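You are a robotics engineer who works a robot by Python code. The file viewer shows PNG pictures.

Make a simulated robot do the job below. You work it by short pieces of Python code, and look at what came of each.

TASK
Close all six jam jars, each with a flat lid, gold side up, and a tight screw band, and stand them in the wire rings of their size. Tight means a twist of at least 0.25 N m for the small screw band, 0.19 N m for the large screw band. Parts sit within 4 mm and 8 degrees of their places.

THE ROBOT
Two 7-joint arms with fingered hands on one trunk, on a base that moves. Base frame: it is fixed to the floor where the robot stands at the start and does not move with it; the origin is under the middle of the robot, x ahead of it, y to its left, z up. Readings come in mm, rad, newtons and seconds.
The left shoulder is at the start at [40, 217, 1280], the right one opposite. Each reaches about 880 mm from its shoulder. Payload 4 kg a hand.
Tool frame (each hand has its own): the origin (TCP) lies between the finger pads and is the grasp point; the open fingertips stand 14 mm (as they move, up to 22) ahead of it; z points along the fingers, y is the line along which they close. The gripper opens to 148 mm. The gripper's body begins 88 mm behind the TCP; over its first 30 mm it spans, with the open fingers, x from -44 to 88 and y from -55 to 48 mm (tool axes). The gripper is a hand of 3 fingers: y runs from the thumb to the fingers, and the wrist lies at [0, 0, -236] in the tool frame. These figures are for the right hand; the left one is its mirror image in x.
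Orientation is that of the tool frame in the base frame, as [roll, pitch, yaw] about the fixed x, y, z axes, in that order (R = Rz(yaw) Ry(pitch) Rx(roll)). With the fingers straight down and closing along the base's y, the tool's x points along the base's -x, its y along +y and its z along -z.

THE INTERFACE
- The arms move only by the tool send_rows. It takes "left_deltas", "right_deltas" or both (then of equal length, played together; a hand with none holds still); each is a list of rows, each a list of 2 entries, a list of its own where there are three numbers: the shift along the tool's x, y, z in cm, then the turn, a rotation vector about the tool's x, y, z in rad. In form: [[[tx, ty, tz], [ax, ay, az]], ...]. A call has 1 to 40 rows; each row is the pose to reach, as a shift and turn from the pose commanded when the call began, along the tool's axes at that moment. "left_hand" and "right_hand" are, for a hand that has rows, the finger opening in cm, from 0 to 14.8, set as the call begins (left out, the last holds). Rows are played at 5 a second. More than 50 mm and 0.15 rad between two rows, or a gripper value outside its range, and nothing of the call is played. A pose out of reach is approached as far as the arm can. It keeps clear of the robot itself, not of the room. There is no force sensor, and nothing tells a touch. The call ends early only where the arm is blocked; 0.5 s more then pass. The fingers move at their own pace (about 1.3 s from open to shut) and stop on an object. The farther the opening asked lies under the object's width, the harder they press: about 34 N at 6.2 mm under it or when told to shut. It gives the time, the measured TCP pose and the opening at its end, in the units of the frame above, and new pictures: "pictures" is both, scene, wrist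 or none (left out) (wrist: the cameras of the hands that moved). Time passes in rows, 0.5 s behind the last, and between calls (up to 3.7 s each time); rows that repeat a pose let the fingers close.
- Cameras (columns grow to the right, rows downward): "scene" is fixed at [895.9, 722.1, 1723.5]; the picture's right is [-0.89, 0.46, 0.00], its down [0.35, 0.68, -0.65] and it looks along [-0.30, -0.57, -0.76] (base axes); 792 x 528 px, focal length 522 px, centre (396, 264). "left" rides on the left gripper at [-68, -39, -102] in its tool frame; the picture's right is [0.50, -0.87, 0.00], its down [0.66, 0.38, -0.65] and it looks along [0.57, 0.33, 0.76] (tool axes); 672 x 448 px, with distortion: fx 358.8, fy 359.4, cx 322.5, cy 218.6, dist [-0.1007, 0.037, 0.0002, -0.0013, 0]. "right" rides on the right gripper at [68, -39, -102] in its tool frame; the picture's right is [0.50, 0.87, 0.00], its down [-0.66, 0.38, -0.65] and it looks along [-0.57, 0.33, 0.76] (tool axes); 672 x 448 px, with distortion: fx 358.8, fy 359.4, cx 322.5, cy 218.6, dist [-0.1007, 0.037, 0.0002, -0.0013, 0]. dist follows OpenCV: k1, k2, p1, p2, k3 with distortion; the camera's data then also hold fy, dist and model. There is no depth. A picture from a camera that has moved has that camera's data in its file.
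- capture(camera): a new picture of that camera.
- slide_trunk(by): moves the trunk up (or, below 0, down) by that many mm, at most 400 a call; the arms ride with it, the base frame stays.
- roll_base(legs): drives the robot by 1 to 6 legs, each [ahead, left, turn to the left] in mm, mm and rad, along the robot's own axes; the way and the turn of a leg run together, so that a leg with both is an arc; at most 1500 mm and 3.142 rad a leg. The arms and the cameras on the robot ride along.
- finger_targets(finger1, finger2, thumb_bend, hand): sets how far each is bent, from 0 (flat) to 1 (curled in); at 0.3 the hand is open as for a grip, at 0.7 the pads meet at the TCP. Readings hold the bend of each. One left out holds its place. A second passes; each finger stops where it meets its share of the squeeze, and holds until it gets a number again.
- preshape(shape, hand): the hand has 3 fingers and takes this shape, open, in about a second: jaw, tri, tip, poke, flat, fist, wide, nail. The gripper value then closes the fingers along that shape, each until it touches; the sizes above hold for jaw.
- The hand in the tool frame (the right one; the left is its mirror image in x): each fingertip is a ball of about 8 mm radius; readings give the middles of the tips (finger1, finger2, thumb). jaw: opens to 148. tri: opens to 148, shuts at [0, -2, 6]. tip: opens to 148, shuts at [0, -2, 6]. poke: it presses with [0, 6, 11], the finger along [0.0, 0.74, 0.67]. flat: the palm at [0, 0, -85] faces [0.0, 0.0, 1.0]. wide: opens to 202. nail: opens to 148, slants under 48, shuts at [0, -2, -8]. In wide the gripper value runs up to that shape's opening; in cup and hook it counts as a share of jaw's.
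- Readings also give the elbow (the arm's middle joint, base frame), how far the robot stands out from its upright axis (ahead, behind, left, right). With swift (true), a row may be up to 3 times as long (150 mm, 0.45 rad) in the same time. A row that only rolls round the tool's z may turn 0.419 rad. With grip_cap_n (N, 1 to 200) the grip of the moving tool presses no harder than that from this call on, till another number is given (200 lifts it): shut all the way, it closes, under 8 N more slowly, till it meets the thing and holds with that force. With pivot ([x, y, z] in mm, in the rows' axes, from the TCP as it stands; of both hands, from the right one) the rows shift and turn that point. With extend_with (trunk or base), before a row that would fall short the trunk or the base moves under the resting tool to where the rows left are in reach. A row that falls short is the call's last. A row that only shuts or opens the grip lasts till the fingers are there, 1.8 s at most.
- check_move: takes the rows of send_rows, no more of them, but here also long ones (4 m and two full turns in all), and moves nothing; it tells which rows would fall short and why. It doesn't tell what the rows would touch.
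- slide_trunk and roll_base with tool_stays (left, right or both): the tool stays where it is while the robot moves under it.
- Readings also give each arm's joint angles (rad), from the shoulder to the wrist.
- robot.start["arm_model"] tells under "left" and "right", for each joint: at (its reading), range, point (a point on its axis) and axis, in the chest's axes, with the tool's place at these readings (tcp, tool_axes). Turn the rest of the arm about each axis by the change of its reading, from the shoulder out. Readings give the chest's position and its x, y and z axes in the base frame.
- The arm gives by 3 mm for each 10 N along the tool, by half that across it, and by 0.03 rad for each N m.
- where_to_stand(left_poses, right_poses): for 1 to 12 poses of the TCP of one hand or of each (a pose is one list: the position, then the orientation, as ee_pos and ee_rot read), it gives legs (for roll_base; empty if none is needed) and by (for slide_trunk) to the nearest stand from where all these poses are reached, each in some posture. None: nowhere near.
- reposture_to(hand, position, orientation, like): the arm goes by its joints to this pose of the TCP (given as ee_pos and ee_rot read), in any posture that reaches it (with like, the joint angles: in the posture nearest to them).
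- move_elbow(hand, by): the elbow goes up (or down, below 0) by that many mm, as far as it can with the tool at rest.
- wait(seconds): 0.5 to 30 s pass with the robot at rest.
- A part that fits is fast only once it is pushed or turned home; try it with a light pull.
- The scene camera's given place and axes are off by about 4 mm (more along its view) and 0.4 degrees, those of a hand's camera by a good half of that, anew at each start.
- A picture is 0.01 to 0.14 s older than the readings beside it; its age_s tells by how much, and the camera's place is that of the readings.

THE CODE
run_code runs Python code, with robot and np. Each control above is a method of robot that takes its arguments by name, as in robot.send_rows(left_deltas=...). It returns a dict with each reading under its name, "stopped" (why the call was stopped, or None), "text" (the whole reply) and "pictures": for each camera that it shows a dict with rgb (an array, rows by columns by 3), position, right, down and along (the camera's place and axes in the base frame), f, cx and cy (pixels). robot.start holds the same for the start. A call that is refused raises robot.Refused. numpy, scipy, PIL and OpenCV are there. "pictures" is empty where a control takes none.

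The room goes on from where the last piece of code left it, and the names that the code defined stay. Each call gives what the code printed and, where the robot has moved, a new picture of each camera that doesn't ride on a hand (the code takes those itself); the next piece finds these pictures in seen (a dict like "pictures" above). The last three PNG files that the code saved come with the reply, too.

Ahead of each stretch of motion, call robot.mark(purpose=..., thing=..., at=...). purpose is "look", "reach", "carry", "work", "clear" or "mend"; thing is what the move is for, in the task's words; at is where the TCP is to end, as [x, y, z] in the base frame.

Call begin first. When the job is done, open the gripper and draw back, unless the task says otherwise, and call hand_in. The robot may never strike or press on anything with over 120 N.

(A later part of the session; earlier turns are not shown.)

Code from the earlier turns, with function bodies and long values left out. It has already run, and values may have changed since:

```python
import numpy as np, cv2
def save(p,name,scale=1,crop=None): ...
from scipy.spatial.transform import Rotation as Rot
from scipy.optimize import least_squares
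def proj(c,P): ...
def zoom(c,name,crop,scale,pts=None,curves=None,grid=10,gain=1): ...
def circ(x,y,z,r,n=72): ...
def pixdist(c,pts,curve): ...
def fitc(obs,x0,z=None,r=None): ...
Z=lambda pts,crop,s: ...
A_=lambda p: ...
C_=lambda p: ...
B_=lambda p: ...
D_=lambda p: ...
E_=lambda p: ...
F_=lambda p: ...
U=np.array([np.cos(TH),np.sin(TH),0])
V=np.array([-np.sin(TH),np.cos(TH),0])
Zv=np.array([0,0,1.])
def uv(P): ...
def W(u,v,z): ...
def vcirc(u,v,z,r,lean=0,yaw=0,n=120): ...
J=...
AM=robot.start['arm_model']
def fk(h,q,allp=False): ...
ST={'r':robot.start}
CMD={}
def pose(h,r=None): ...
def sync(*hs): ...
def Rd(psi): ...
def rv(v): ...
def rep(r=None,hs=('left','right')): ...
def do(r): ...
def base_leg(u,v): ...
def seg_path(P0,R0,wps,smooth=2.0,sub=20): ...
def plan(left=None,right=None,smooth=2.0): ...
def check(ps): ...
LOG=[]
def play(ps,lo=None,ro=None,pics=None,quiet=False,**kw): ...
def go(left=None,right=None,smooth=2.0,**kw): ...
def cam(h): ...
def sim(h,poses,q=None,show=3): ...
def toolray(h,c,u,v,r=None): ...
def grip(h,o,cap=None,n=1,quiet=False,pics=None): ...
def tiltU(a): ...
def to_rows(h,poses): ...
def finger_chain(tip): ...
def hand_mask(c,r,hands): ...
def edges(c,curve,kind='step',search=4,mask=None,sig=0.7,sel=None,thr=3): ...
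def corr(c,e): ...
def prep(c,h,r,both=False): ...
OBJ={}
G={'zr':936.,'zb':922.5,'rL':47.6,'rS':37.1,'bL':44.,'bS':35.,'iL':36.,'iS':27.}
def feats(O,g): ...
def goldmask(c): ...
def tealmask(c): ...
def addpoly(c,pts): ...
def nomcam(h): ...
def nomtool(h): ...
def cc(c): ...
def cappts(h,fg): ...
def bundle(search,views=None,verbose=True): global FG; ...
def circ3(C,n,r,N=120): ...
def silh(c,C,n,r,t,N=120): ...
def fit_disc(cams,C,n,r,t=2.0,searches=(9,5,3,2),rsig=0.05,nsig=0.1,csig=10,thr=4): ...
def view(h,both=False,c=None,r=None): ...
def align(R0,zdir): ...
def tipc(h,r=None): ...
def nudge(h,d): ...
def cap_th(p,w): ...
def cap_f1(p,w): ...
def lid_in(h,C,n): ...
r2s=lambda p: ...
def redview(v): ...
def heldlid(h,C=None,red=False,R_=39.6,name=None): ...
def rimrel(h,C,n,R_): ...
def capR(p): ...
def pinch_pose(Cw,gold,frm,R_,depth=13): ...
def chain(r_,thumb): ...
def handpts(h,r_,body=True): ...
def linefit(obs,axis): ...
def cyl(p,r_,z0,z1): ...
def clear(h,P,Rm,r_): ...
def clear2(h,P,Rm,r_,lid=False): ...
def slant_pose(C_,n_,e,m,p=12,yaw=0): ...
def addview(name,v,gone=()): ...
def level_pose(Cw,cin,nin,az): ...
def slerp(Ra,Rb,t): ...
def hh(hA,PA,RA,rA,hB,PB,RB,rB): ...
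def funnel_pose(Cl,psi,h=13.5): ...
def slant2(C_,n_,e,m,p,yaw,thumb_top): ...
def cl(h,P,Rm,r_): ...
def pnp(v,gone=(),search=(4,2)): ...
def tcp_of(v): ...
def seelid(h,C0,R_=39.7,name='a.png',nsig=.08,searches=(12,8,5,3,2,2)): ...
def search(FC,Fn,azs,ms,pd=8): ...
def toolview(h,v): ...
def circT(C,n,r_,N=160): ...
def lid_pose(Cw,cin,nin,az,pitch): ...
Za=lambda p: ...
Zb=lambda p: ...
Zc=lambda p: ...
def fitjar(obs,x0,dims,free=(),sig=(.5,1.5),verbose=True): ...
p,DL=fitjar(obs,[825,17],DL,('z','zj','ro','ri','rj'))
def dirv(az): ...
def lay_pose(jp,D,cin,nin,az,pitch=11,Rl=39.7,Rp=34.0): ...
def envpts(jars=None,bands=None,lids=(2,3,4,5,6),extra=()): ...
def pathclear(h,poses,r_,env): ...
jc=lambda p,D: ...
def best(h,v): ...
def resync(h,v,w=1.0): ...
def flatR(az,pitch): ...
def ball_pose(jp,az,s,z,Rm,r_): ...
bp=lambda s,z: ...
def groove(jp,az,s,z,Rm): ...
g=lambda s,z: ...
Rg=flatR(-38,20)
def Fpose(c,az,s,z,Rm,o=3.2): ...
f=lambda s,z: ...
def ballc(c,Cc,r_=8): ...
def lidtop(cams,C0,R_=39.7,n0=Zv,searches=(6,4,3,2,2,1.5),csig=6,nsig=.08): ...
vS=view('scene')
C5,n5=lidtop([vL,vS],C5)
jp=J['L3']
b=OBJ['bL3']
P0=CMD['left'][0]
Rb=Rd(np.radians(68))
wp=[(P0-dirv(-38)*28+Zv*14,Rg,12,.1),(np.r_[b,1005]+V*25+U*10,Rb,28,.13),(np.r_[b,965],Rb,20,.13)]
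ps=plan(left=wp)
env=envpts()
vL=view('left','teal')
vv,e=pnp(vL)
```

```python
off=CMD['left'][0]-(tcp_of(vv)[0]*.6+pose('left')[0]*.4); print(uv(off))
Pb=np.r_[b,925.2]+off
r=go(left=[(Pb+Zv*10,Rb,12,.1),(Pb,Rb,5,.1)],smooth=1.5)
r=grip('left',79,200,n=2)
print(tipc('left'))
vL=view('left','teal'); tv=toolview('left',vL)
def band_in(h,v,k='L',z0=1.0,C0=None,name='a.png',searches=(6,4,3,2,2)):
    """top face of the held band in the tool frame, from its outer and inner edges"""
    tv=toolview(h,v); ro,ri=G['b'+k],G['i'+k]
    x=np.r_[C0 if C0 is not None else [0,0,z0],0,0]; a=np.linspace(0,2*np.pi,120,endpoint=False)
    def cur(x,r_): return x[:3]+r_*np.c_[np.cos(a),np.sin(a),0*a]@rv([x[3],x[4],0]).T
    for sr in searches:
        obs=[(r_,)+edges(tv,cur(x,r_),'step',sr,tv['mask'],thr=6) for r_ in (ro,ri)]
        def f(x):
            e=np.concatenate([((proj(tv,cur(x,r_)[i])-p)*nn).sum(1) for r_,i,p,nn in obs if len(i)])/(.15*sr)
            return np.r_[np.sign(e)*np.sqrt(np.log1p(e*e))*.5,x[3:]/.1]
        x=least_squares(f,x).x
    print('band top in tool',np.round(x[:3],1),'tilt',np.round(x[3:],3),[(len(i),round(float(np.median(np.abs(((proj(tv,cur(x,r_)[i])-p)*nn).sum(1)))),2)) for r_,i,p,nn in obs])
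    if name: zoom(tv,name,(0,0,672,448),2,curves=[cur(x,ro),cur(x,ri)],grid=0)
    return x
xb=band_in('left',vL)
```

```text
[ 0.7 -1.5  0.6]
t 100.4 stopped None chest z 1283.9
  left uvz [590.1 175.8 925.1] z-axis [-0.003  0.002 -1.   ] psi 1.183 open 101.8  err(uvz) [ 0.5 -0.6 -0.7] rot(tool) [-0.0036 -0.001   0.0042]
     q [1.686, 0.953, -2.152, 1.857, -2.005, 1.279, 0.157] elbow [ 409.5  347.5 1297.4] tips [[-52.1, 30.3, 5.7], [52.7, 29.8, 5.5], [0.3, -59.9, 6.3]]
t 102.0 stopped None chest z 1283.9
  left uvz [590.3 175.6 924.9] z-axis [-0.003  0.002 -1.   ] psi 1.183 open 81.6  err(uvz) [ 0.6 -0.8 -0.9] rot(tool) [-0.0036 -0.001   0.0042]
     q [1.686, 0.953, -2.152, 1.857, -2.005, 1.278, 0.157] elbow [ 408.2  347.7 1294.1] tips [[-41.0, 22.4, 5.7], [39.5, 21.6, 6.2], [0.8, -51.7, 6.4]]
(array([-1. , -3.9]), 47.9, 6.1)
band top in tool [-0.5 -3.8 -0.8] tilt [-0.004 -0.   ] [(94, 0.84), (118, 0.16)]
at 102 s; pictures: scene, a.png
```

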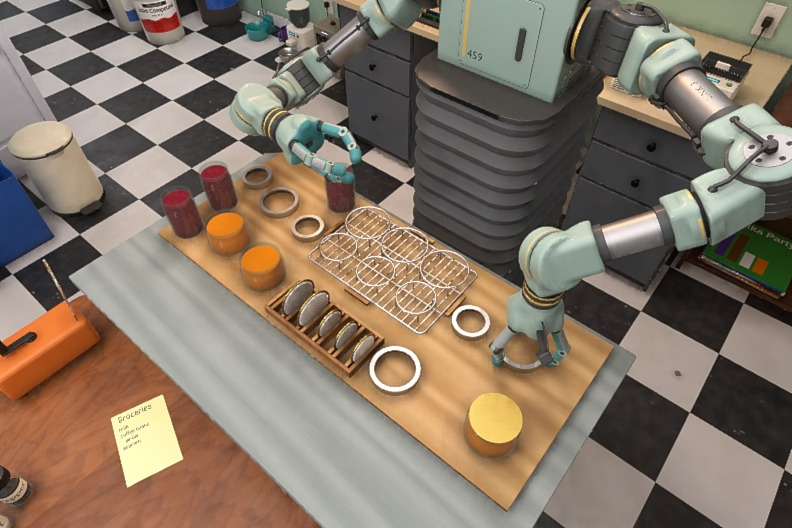

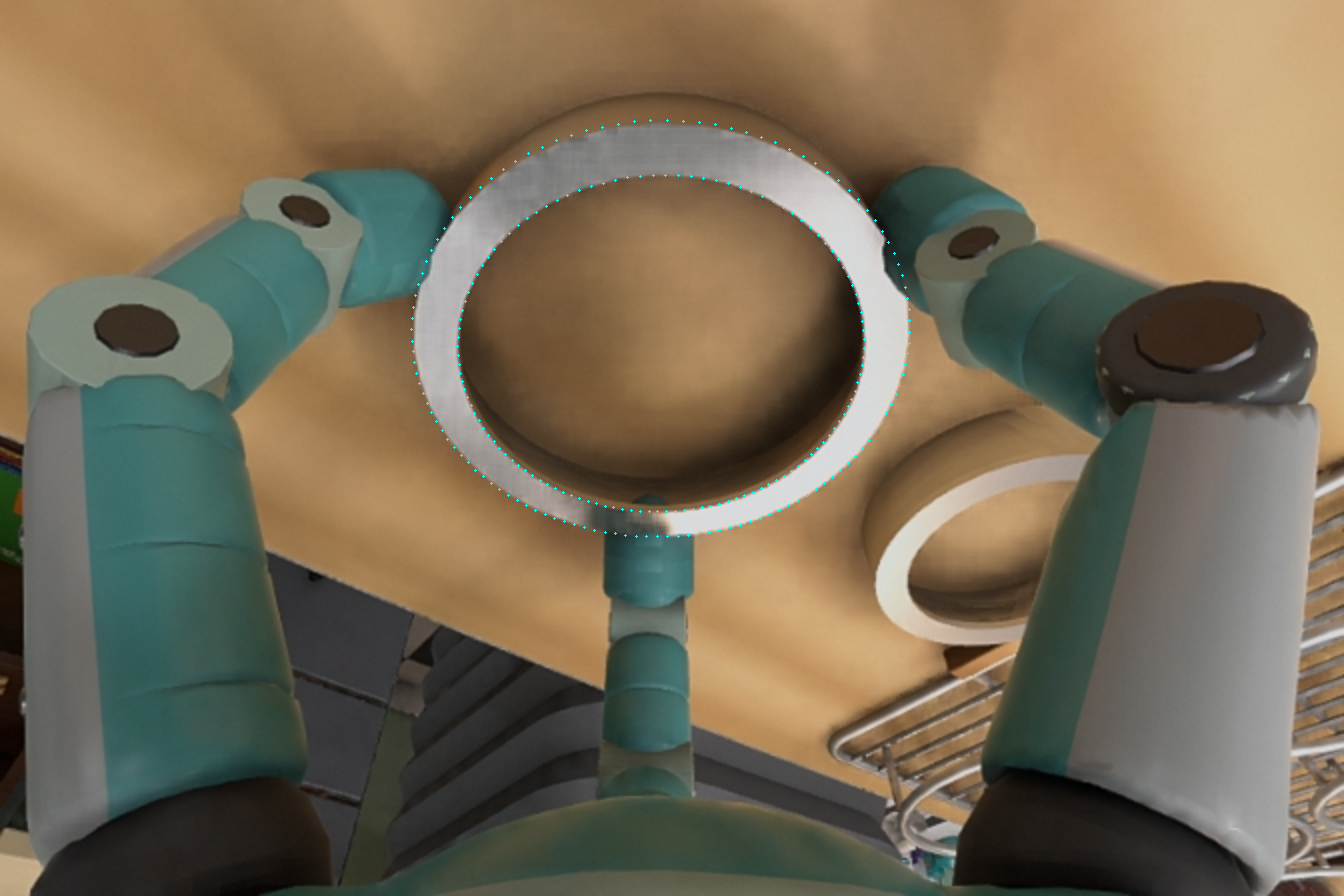

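```python
P0=CMD['left'][0]; cb=np.array([xb[0],xb[1],0.])
psi1=3.75; R1=Rd(psi1); psi0=np.radians(68)
Ph=np.r_[jp,1002]-R1@cb+off
wp=[(P0+Zv*25,Rb,14,.14),(P0+Zv*82+(Ph-P0)*[.35,.35,0],1.0*-1,22,.14),(Ph,-(psi1-psi0-1.0),22,.14)]
ps=plan(left=wp); print(len(ps['left']),np.round(Rot.from_matrix(ps['left'][-1][1].T@R1).as_rotvec(),3))
print(pathclear('left',ps['left'][2:],50,envpts(bands=['L2','S3']))); q=sim('left',ps['left'],show=6); check(ps)
robot.mark(purpose='carry',thing='large screw band',at=list(np.r_[jp,975]))
r=play(ps,grip_cap_n=20)
print(tipc('left'))
vL=view('left','teal'); xb=band_in('left',vL,C0=xb[:3])
```

```text
23 [ 0.  0. -0.]
(15.8, 20, 53, [728.0, 251.0, 973.0])
0 [ 1.69  0.95 -2.15  1.84 -1.99  1.28  0.15] [ 411.8  347.7 1295.6] 0.0
6 [ 1.76  0.93 -2.07  1.75 -1.93  1.43  0.53] [ 414.6  344.  1315.1] 0.001
12 [ 1.74  0.86 -1.99  1.51 -1.89  1.53  1.14] [ 436.3  324.  1315.9] 0.001
18 [ 1.66  0.73 -1.92  1.18 -1.86  1.59  1.72] [ 468.5  288.9 1300.6] 0.001
22 [ 1.62  0.65 -1.89  0.97 -1.85  1.62  1.99] [ 486.9  263.3 1291.6] 0.0
23 rows; every row is in reach
left fingertips at the last pose, as now bent (base frame): [[609.0, 445.0, 996.0], [652.0, 514.0, 996.0], [568.0, 519.0, 996.0]]
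t 107.0 stopped None chest z 1286.8
  left uvz [ 755.1  213.1 1002. ] z-axis [-0.     0.004 -1.   ] psi -2.535 open 81.0  err(uvz) [-1.7  0.2 -0.6] rot(tool) [0.0036 0.002  0.0014]
     q [1.628, 0.667, -1.892, 1.023, -1.866, 1.611, 2.023] elbow [ 481.5  270.2 1294.6] tips [[-39.6, 21.7, 5.9], [39.5, 21.6, 6.2], [0.8, -51.7, 6.4]]
(array([-0.1, -4.4]), 47.3, 6.2)
band top in tool [-0.7 -4.2 -1.2] tilt [-0.001 -0.003] [(92, 0.75), (120, 0.16)]
at 107 s; pictures: scene, a.png
```

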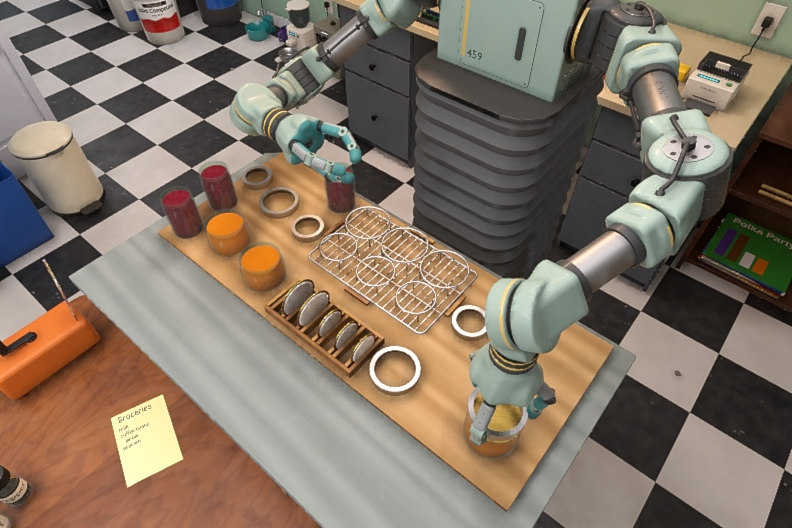

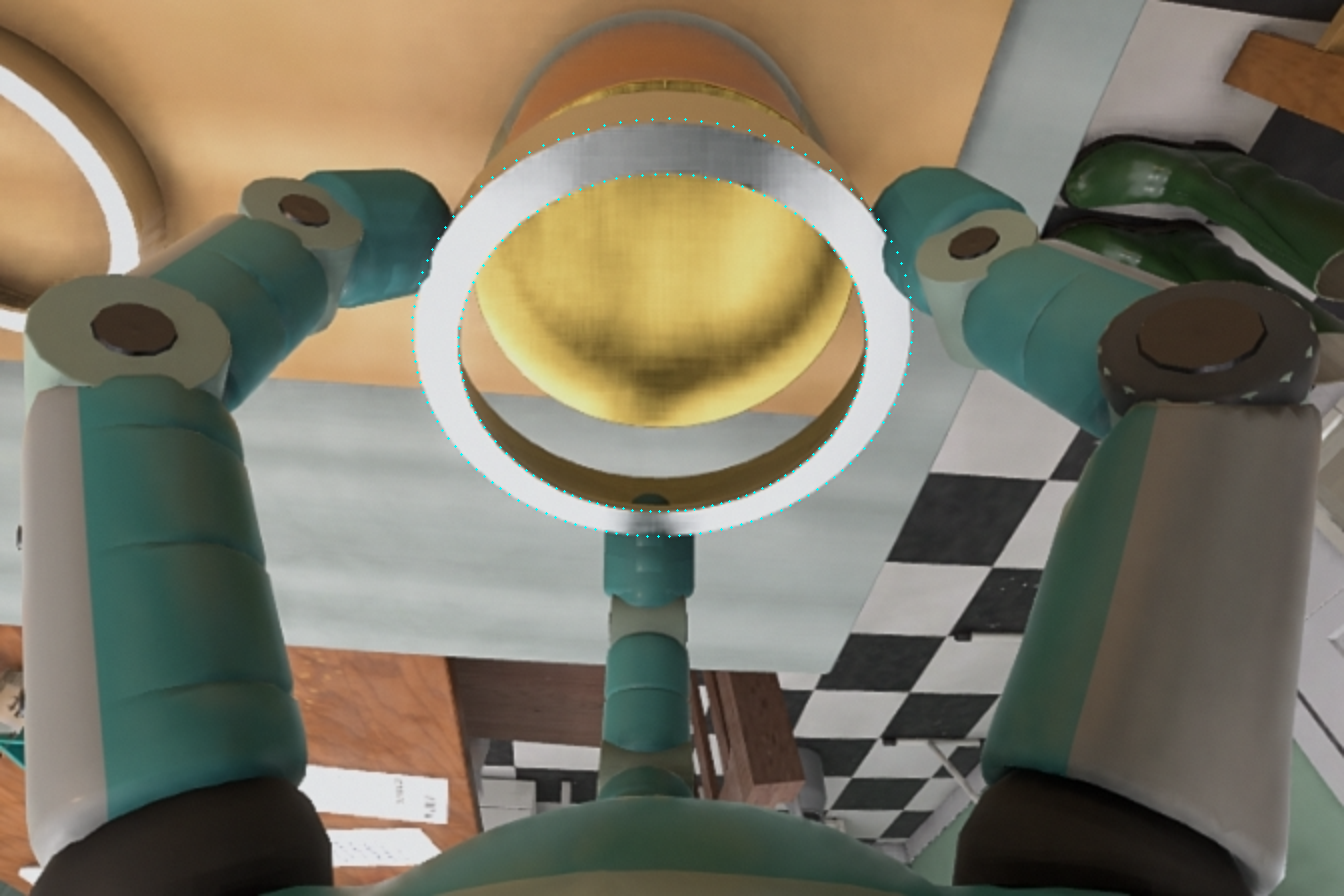

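```python
def bandmask(v,h,x,k='L'):
    tv=toolview(h,v); a=np.linspace(0,2*np.pi,120,endpoint=False); Rr=rv([x[3],x[4],0])
    cur=lambda r_,dz: x[:3]+(np.c_[r_*np.cos(a),r_*np.sin(a),0*a+dz])@Rr.T
    def fill(P):
        m=np.zeros(v['rgb'].shape[:2],np.uint8); cv2.fillConvexPoly(m,cv2.convexHull(np.round(proj(tv,P)).astype(np.int32)),1); return m
    m=fill(np.r_[cur(G['b'+k],0),cur(G['b'+k],15)])&~(fill(cur(G['i'+k],0))&fill(cur(G['b'+k]-2,15)))&1
    return cv2.dilate(m,np.ones((5,5),np.uint8))
def lid_under(h,v,x,C0,k='L',R_=39.7,name='a.png',searches=(5,3,2,2,1.5)):
    v2=dict(v); v2['mask']=np.maximum(v['mask'],bandmask(v,h,x,k)); P,Rm=tcp_of(v)
    C,n,rr,st=fit_disc([v2],C0,Zv,R_,t=0.01,rsig=.02,searches=searches,nsig=.004,csig=4)
    Cb=P+Rm@x[:3]; print('lid top',uv(C),st,'band top',uv(Cb),'band-lid',uv(Cb-C))
    if name: zoom(v,name,(190,0,480,290),4,curves=[circ3(C,n,R_)],grid=0)
    return C,Cb
Cl,Cb=lid_under('left',vL,xb,np.r_[jp,970.7])
```

```text
lid top [752.9 217.3 971.8] [(74, 0.12)] band top [ 754.   216.5 1002.9] band-lid [ 1.1 -0.8 31.1]
at 107 s; pictures: a.png
```

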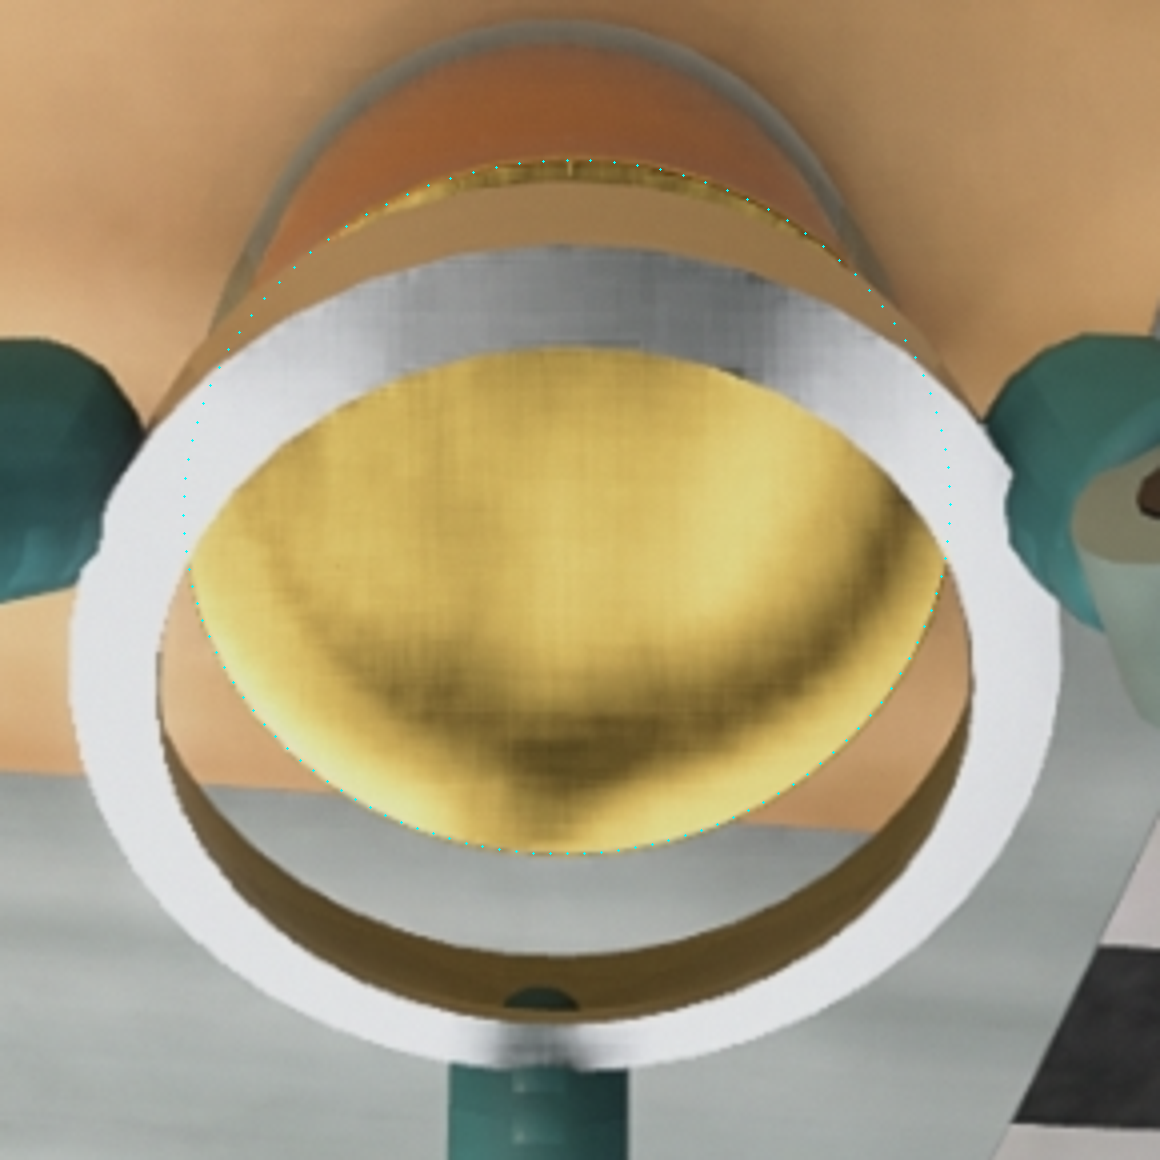

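```python
tv=toolview('left',vL); a=np.linspace(0,2*np.pi,180,endpoint=False)
cur=lambda r_,dz: xb[:3]+np.c_[r_*np.cos(a),r_*np.sin(a),0*a+dz]
crop=(190,0)
def solve(pts,fn,x0): 
    s=least_squares(lambda x:pixdist(tv,pts,fn(x)),x0); return np.round(s.x,2),np.round(np.sqrt(np.mean(s.fun**2)),2)
otop=Z([(570,244),(450,255),(350,288),(250,345),(70,650),(90,790),(200,945),(350,1035),(750,1040),(900,955),(1030,790),(1060,660),(700,262),(850,325)],crop,4)
print('outer top',solve(otop,lambda x:cur(x[0],0),[43.]))
obot=Z([(570,182),(480,188),(400,207),(340,238),(660,188),(740,208),(800,238)],crop,4)
print('H',solve(obot,lambda x:cur(43.,x[0]),[15.]),solve(obot,lambda x:cur(*x),[43.,15.]))
ibot=Z([(570,955),(450,945),(350,915),(260,860),(200,795),(680,945),(790,905),(880,835),(950,745)],crop,4)
print('inner',solve(ibot,lambda x:cur(x[0],15),[41.]),solve(ibot,lambda x:cur(*x),[41.,15.]))
```

```text
outer top (array([42.95]), np.float64(0.74))
H (array([16.22]), np.float64(0.46)) (array([42.98, 16.3 ]), np.float64(0.46))
inner (array([41.05]), np.float64(0.64)) (array([41.65, 15.79]), np.float64(0.6))
at 107 s; pictures: none, as the robot has not moved
```

```python
G['bL']=43.0
def spin(h,cb,dpsi,dC=np.zeros(3),w=.14,v=20,start=None):
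    """poses that turn the hand about the vertical through the held thing's centre (cb, tool frame) and shift that centre by dC"""
    P,Rm=start or CMD[h]; C=P+Rm@cb; n=max(1,int(np.ceil(max(abs(dpsi)/w,np.linalg.norm(dC)/v))))+(1 if abs(dpsi)>2*w else 0)
    if abs(dpsi)>2*w: st=np.r_[.5,np.ones(n-2),.5]
    else: st=np.ones(n)
    out=[]
    for t in np.cumsum(st)/st.sum():
        Rt=rv(Zv*dpsi*t)@Rm; out.append((C+np.array(dC)*t-Rt@cb,Rt))
    return out
cb=xb[:3].copy(); d=Cl-Cb; d[2]=-(31.1-19)
ps={'left':spin('left',cb,.8,d)}
r=play(ps,grip_cap_n=8)
print(tipc('left'))
vL=view('left','teal'); xb=band_in('left',vL,C0=xb[:3],name=None); Cl,Cb=lid_under('left',vL,xb,Cl)
```

```text
t 109.1 stopped None chest z 1286.8
  left uvz [756.6 217.1 990.5] z-axis [ 0.003  0.003 -1.   ] psi -1.734 open 82.4  err(uvz) [-0.3  0.4  0. ] rot(tool) [-0.0026  0.003   0.0004]
     q [1.581, 0.674, -1.831, 1.004, -1.916, 1.623, 2.808] elbow [ 481.2  271.1 1281.8] tips [[-41.5, 20.5, 4.9], [39.5, 20.5, 5.6], [0.8, -51.7, 6.4]]
(array([-1. , -4.3]), 47.5, 5.6)
band top in tool [-0.7 -4.6 -1. ] tilt [-0.004 -0.004] [(91, 0.12), (118, 0.1)]
lid top [753.3 216.5 971.8] [(58, 0.1)] band top [753.  218.1 990.5] band-lid [-0.2  1.6 18.8]
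at 109 s; pictures: scene, a.png
```

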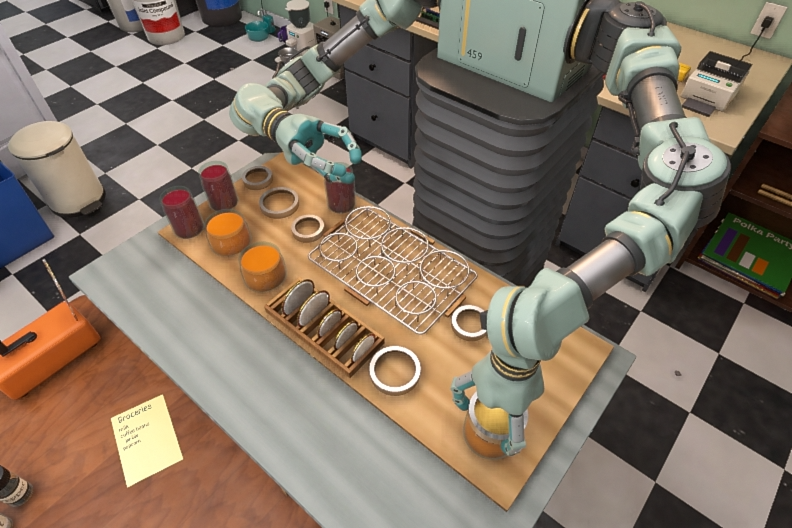

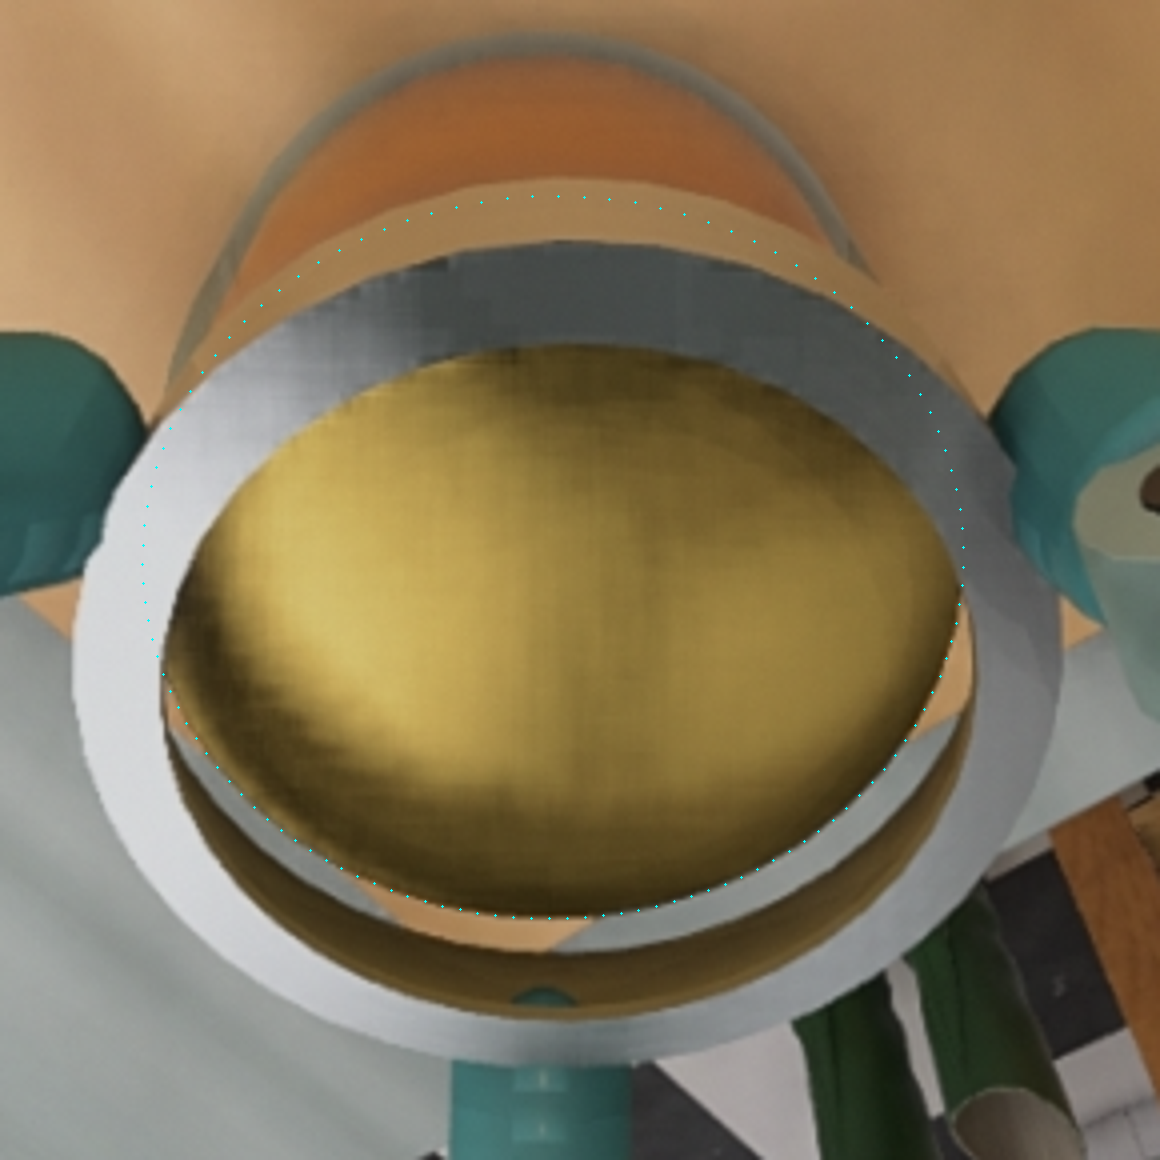

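```python
P0,R0_=CMD['left']; d=Cl-Cb; d[2]=0
r=go(left=[(P0+d*.9-Zv*1,R0_,1.5,.1),(P0+d*.9-Zv*14,R0_,3,.1)],smooth=1.0)
print(tipc('left'))
vL=view('left','teal'); xb=band_in('left',vL,C0=xb[:3],name=None); P_,R_=tcp_of(vL); print('band top',uv(P_+R_@xb[:3]))
zoom(vL,'a.png',(190,0,480,290),4,grid=0,curves=[circ3(Cl,Zv,39.7),circ(*Cl[:2],910,41.5)])
vR=view('right','teal');zoom(vR,'c.png',(130,0,230,90),12,grid=0,gain=1.5)
```

```text
t 110.8 stopped None chest z 1286.8
  left uvz [758.  215.2 978. ] z-axis [ 0.003  0.003 -1.   ] psi -1.735 open 82.4  err(uvz) [ 0.9 -0.1  1.5] rot(tool) [-0.0026  0.003   0.0014]
     q [1.553, 0.661, -1.824, 0.983, -1.913, 1.6, 2.808] elbow [ 486.   268.2 1272.7] tips [[-41.3, 22.9, 6.1], [40.1, 20.8, 4.6], [0.8, -51.7, 6.4]]
(array([-1.3, -3.7]), 48.1, 5.7)
band top in tool [-0.9 -4.5 -1.5] tilt [-0.    -0.002] [(90, 0.14), (120, 0.09)]
band top [753.9 216.9 977.9]
at 111 s; pictures: scene, a.png, c.png
```

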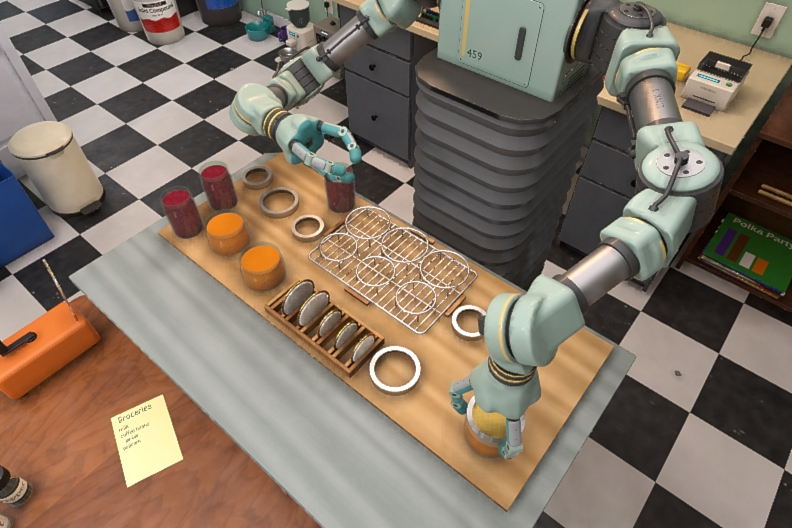

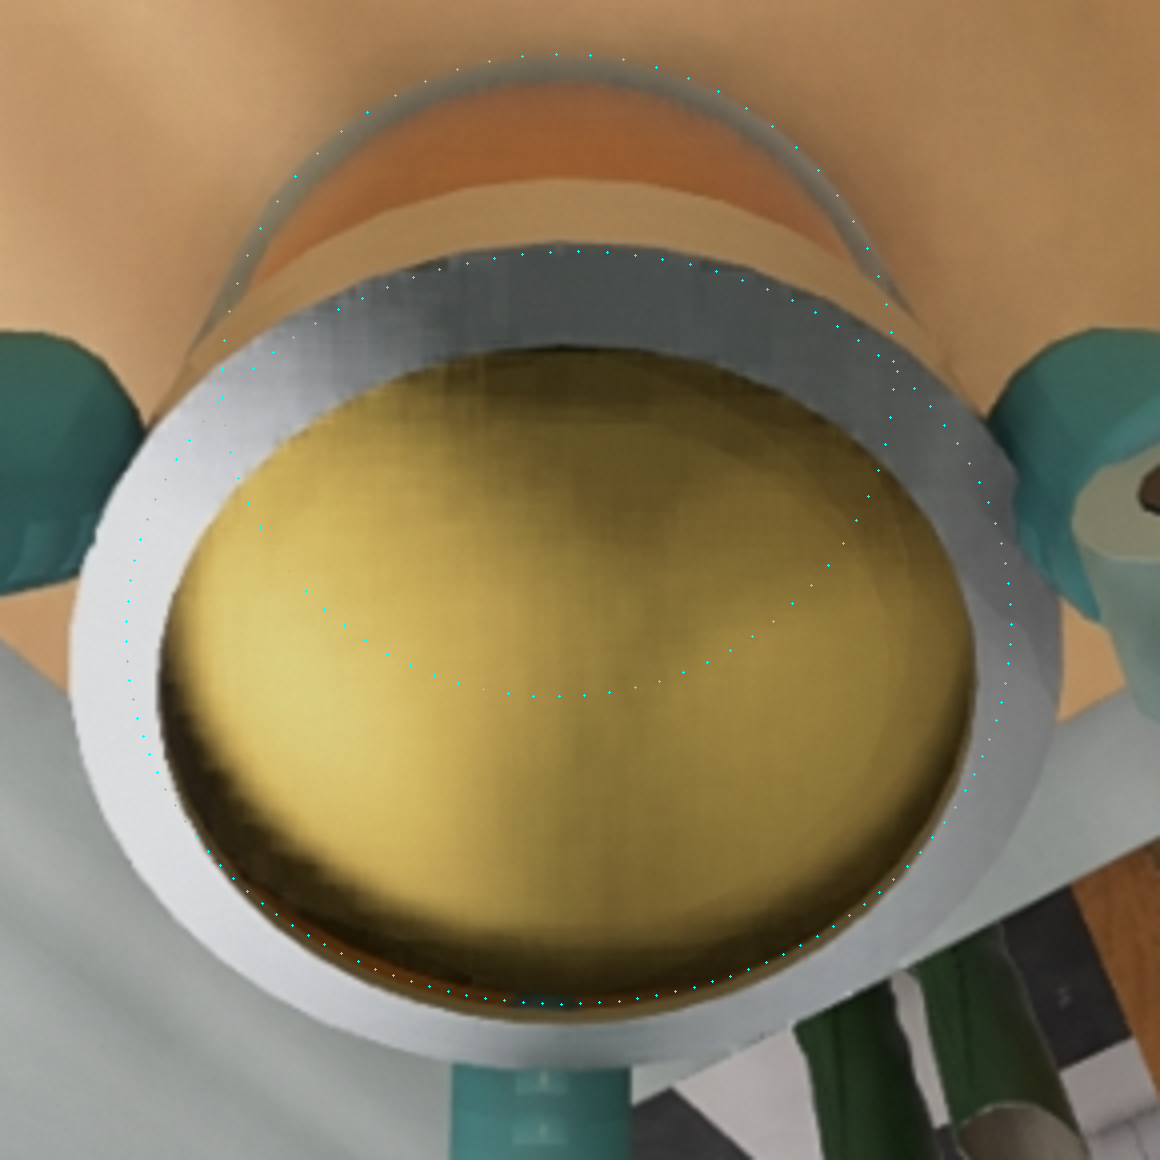

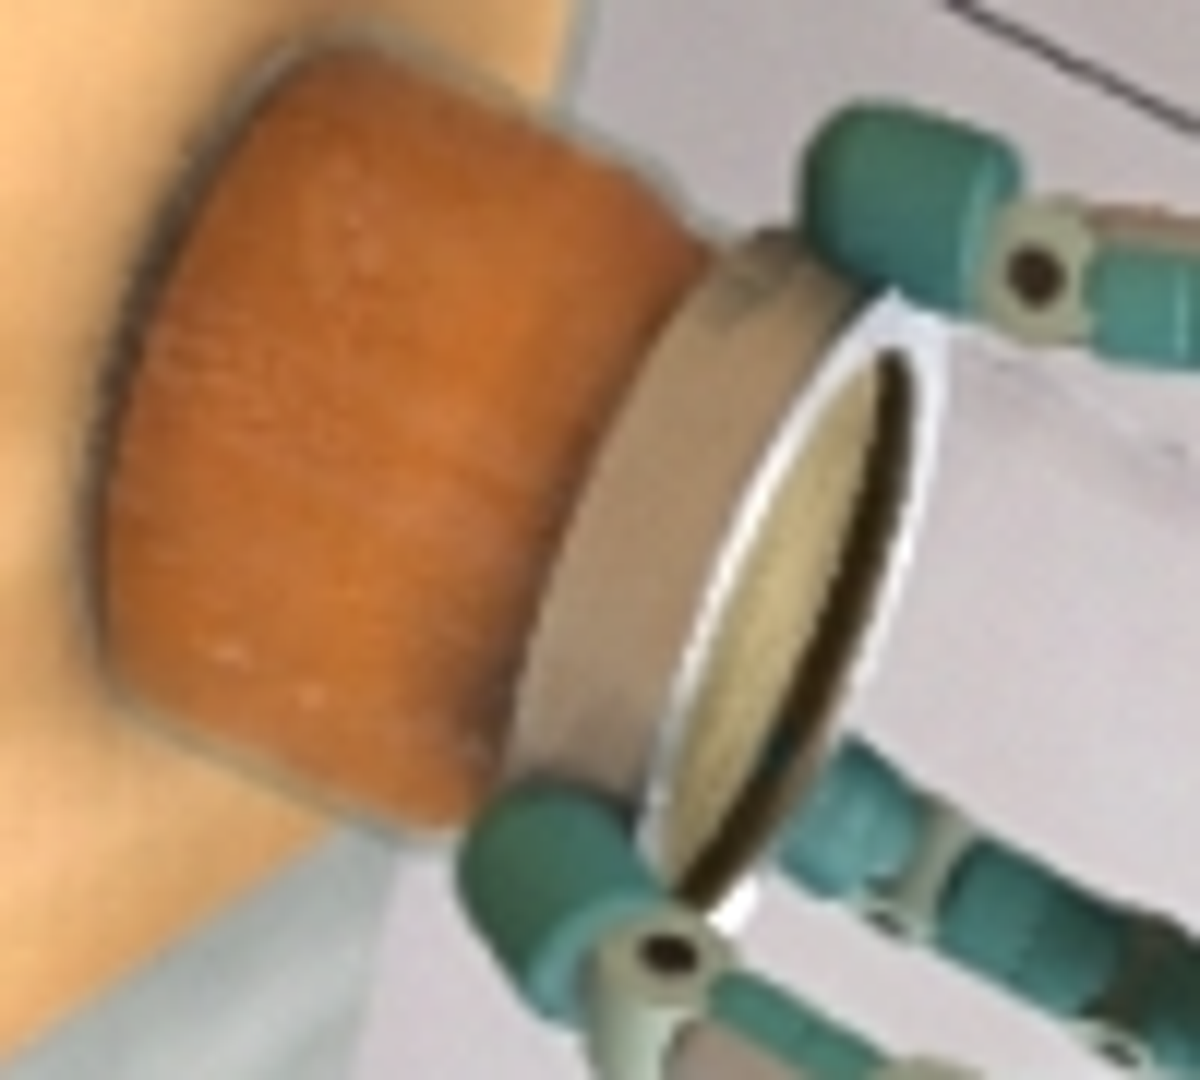

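```python
cb=xb[:3].copy(); vR0=vR; vS0=view('scene')
robot.mark(purpose='work',thing='large screw band',at=list(np.r_[jp,972]))
def lag(h):
    P,Rm=pose(h); e=Rot.from_matrix(Rm@CMD[h][1].T).as_rotvec()
    return round(float(P[2]-CMD[h][0][2]),1),round(float(e[2]),4)
def status(h,k,x0,name=None):
    v=view(h,'teal'); x=band_in(h,v,k,C0=x0[:3],name=name); P_,R_=tcp_of(v); Pr,Rr=pose(h)
    e=Rot.from_matrix(R_@CMD[h][1].T).as_rotvec()
    print('band top cam',uv(P_+R_@x[:3]),'read',uv(Pr+Rr@x[:3]),'cmd',uv(CMD[h][0]+CMD[h][1]@x[:3]),'lag z,yaw',lag(h),'cam yaw lag %.4f'%e[2],'q7',ST['r'][h+'_joint angles'][6],tipc(h))
    return v,x
r=play({'left':spin('left',cb,-1.6,-Zv*2.5)},lo=77,grip_cap_n=25)
vL,xb=status('left','L',xb)
zoom(vL,'a.png',(190,0,480,290),4,grid=0)
vR=view('right','teal')
def pair(a,b,crop,s,name,gain=1.5):
    im=np.concatenate([v['rgb'][crop[1]:crop[3],crop[0]:crop[2]] for v in (a,b)],1).astype(float)*gain
    save(np.clip(im,0,255),name,s)
pair(vR0,vR,(130,0,220,85),9,'c.png')
```

```text
t 113.8 stopped None chest z 1286.8
  left uvz [752.2 211.9 975.2] z-axis [ 0.003  0.001 -1.   ] psi 2.954 open 80.3  err(uvz) [-0.4  1.3  1.2] rot(tool) [ 0.0016  0.003  -0.0036]
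     q [1.592, 0.67, -1.909, 1.035, -1.841, 1.539, 1.264] elbow [ 479.4  268.9 1284. ] tips [[-39.8, 20.5, 4.5], [40.1, 20.8, 4.6], [0.8, -51.7, 6.4]]
band top in tool [-0.6 -4.9 -2.3] tilt [-0.001 -0.003] [(99, 0.16), (120, 0.15)]
band top cam [752.4 217.  976.4] read [752.5 216.8 977.5] cmd [752.9 215.5 976.2] lag z,yaw (1.2, 0.0036) cam yaw lag 0.0019 q7 1.264 (array([ 0.2, -4.5]), 47.2, 5.2)
at 114 s; pictures: scene, a.png, c.png
```

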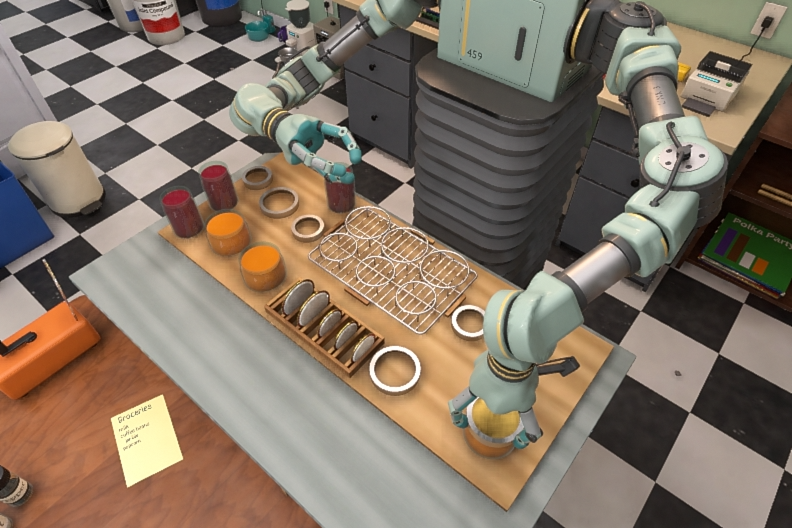

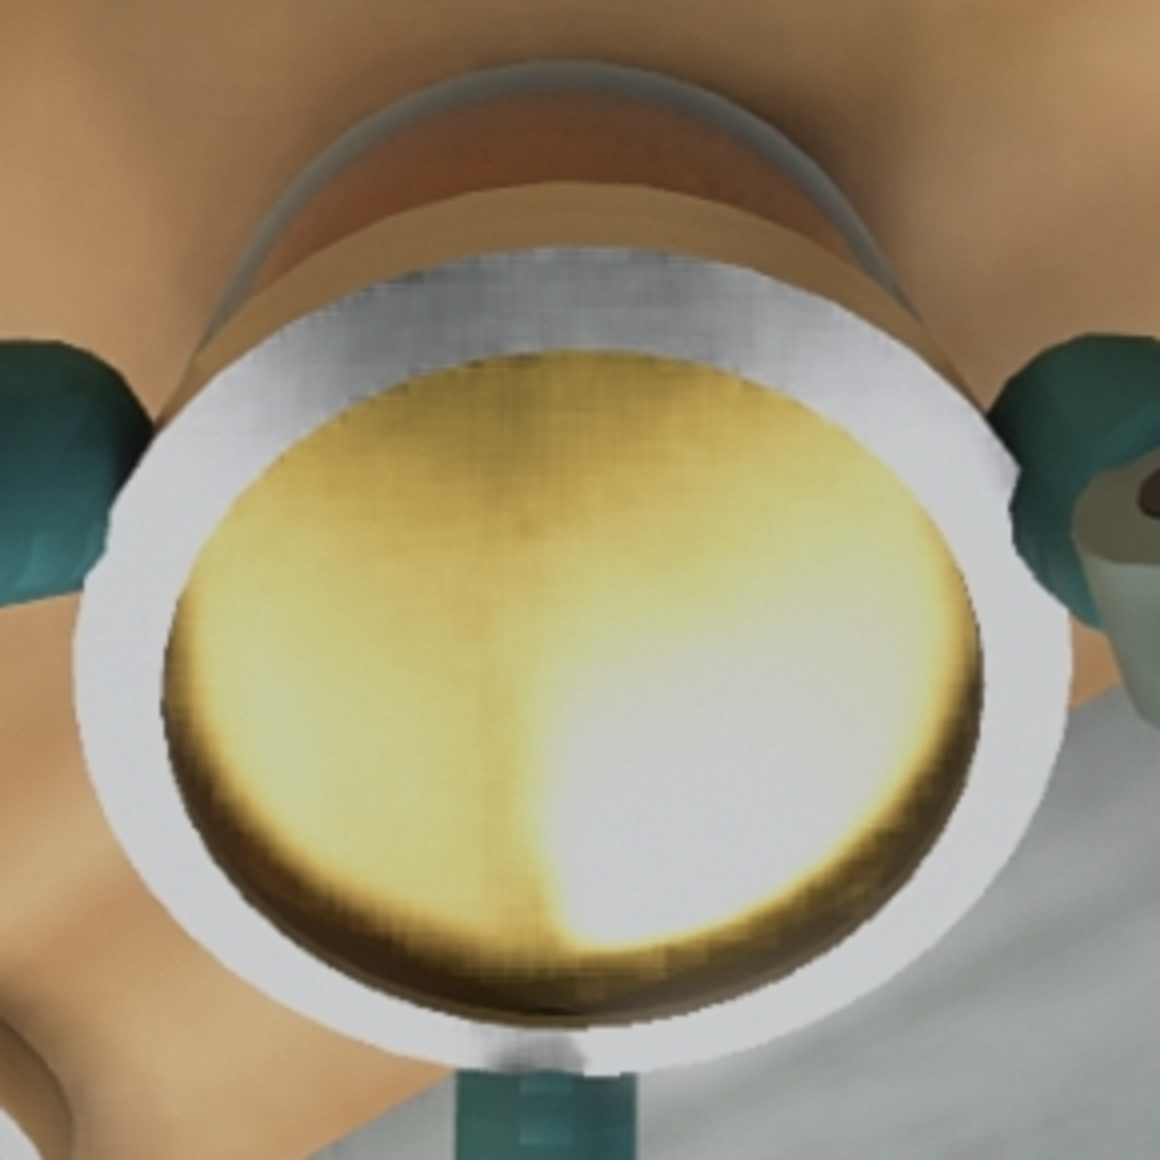

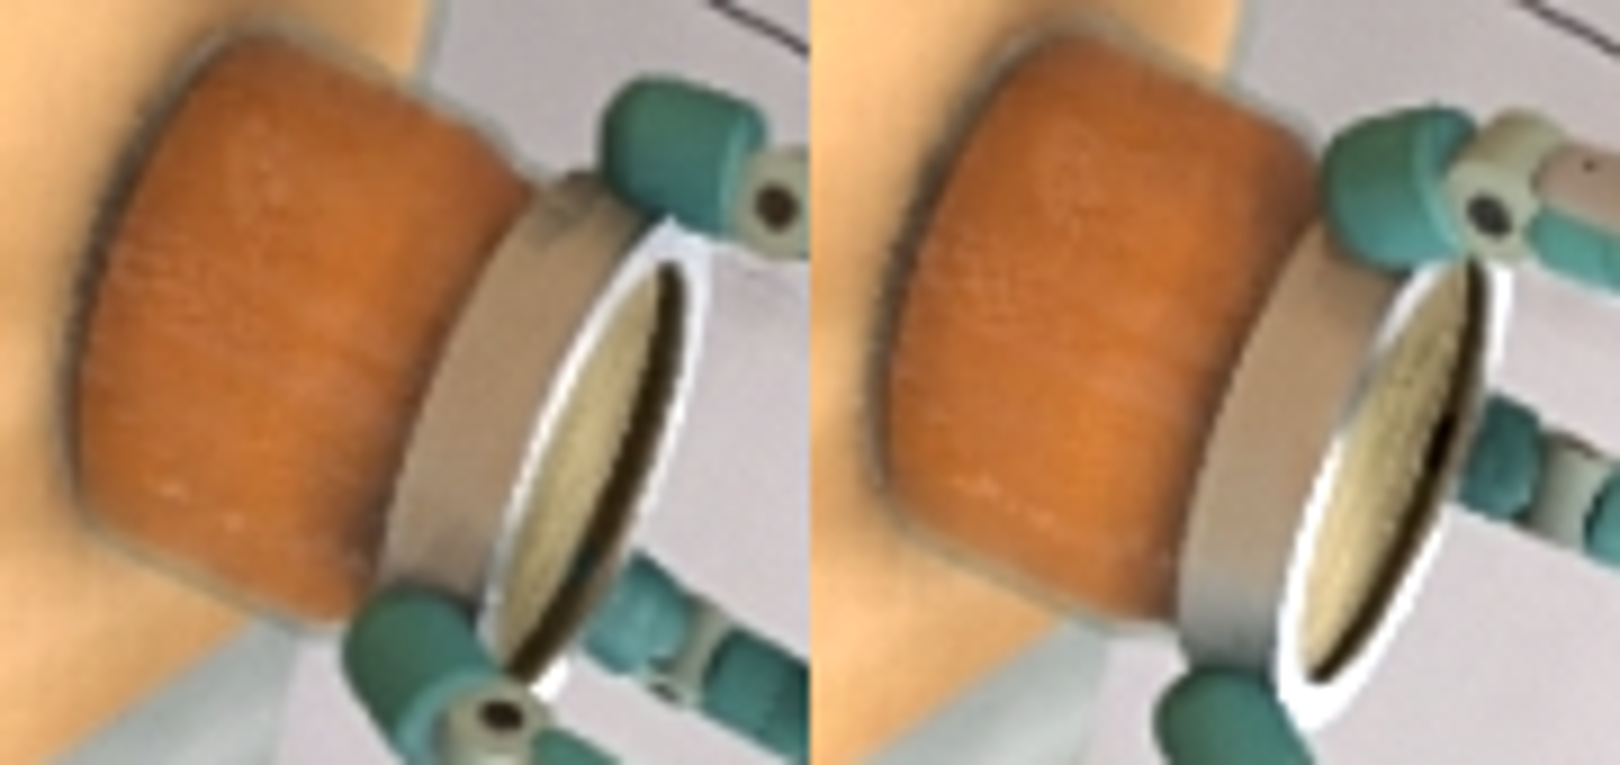

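```python
cb=xb[:3].copy()
r=play({'left':spin('left',cb,-4.05,-Zv*4.2)})
vL,xb=status('left','L',xb)
zoom(vL,'a.png',(190,0,480,290),4,grid=0)
vR2=view('right','teal'); pair(vR,vR2,(130,0,220,85),9,'c.png')
```

```text
t 120.2 stopped None chest z 1286.8
  left uvz [757.4 217.1 971. ] z-axis [ 0.004 -0.    -1.   ] psi -1.096 open 80.2  err(uvz) [ 0.4 -1.1  1.2] rot(tool) [-0.0036 -0.002  -0.0044]
     q [1.634, 0.639, -2.046, 0.983, -1.698, 1.461, -2.81] elbow [ 487.   263.6 1294.2] tips [[-39.8, 20.5, 4.5], [39.6, 20.1, 4.9], [0.8, -51.7, 6.4]]
band top in tool [-0.9 -4.8 -2.3] tilt [0.001 0.   ] [(87, 0.13), (120, 0.09)]
band top cam [752.7 216.  973.5] read [753.5 214.1 973.3] cmd [753.1 215.2 972.1] lag z,yaw (1.2, 0.0044) cam yaw lag 0.0036 q7 -2.81 (array([-0.2, -4.8]), 46.9, 5.3)
at 120 s; pictures: scene, a.png, c.png
```

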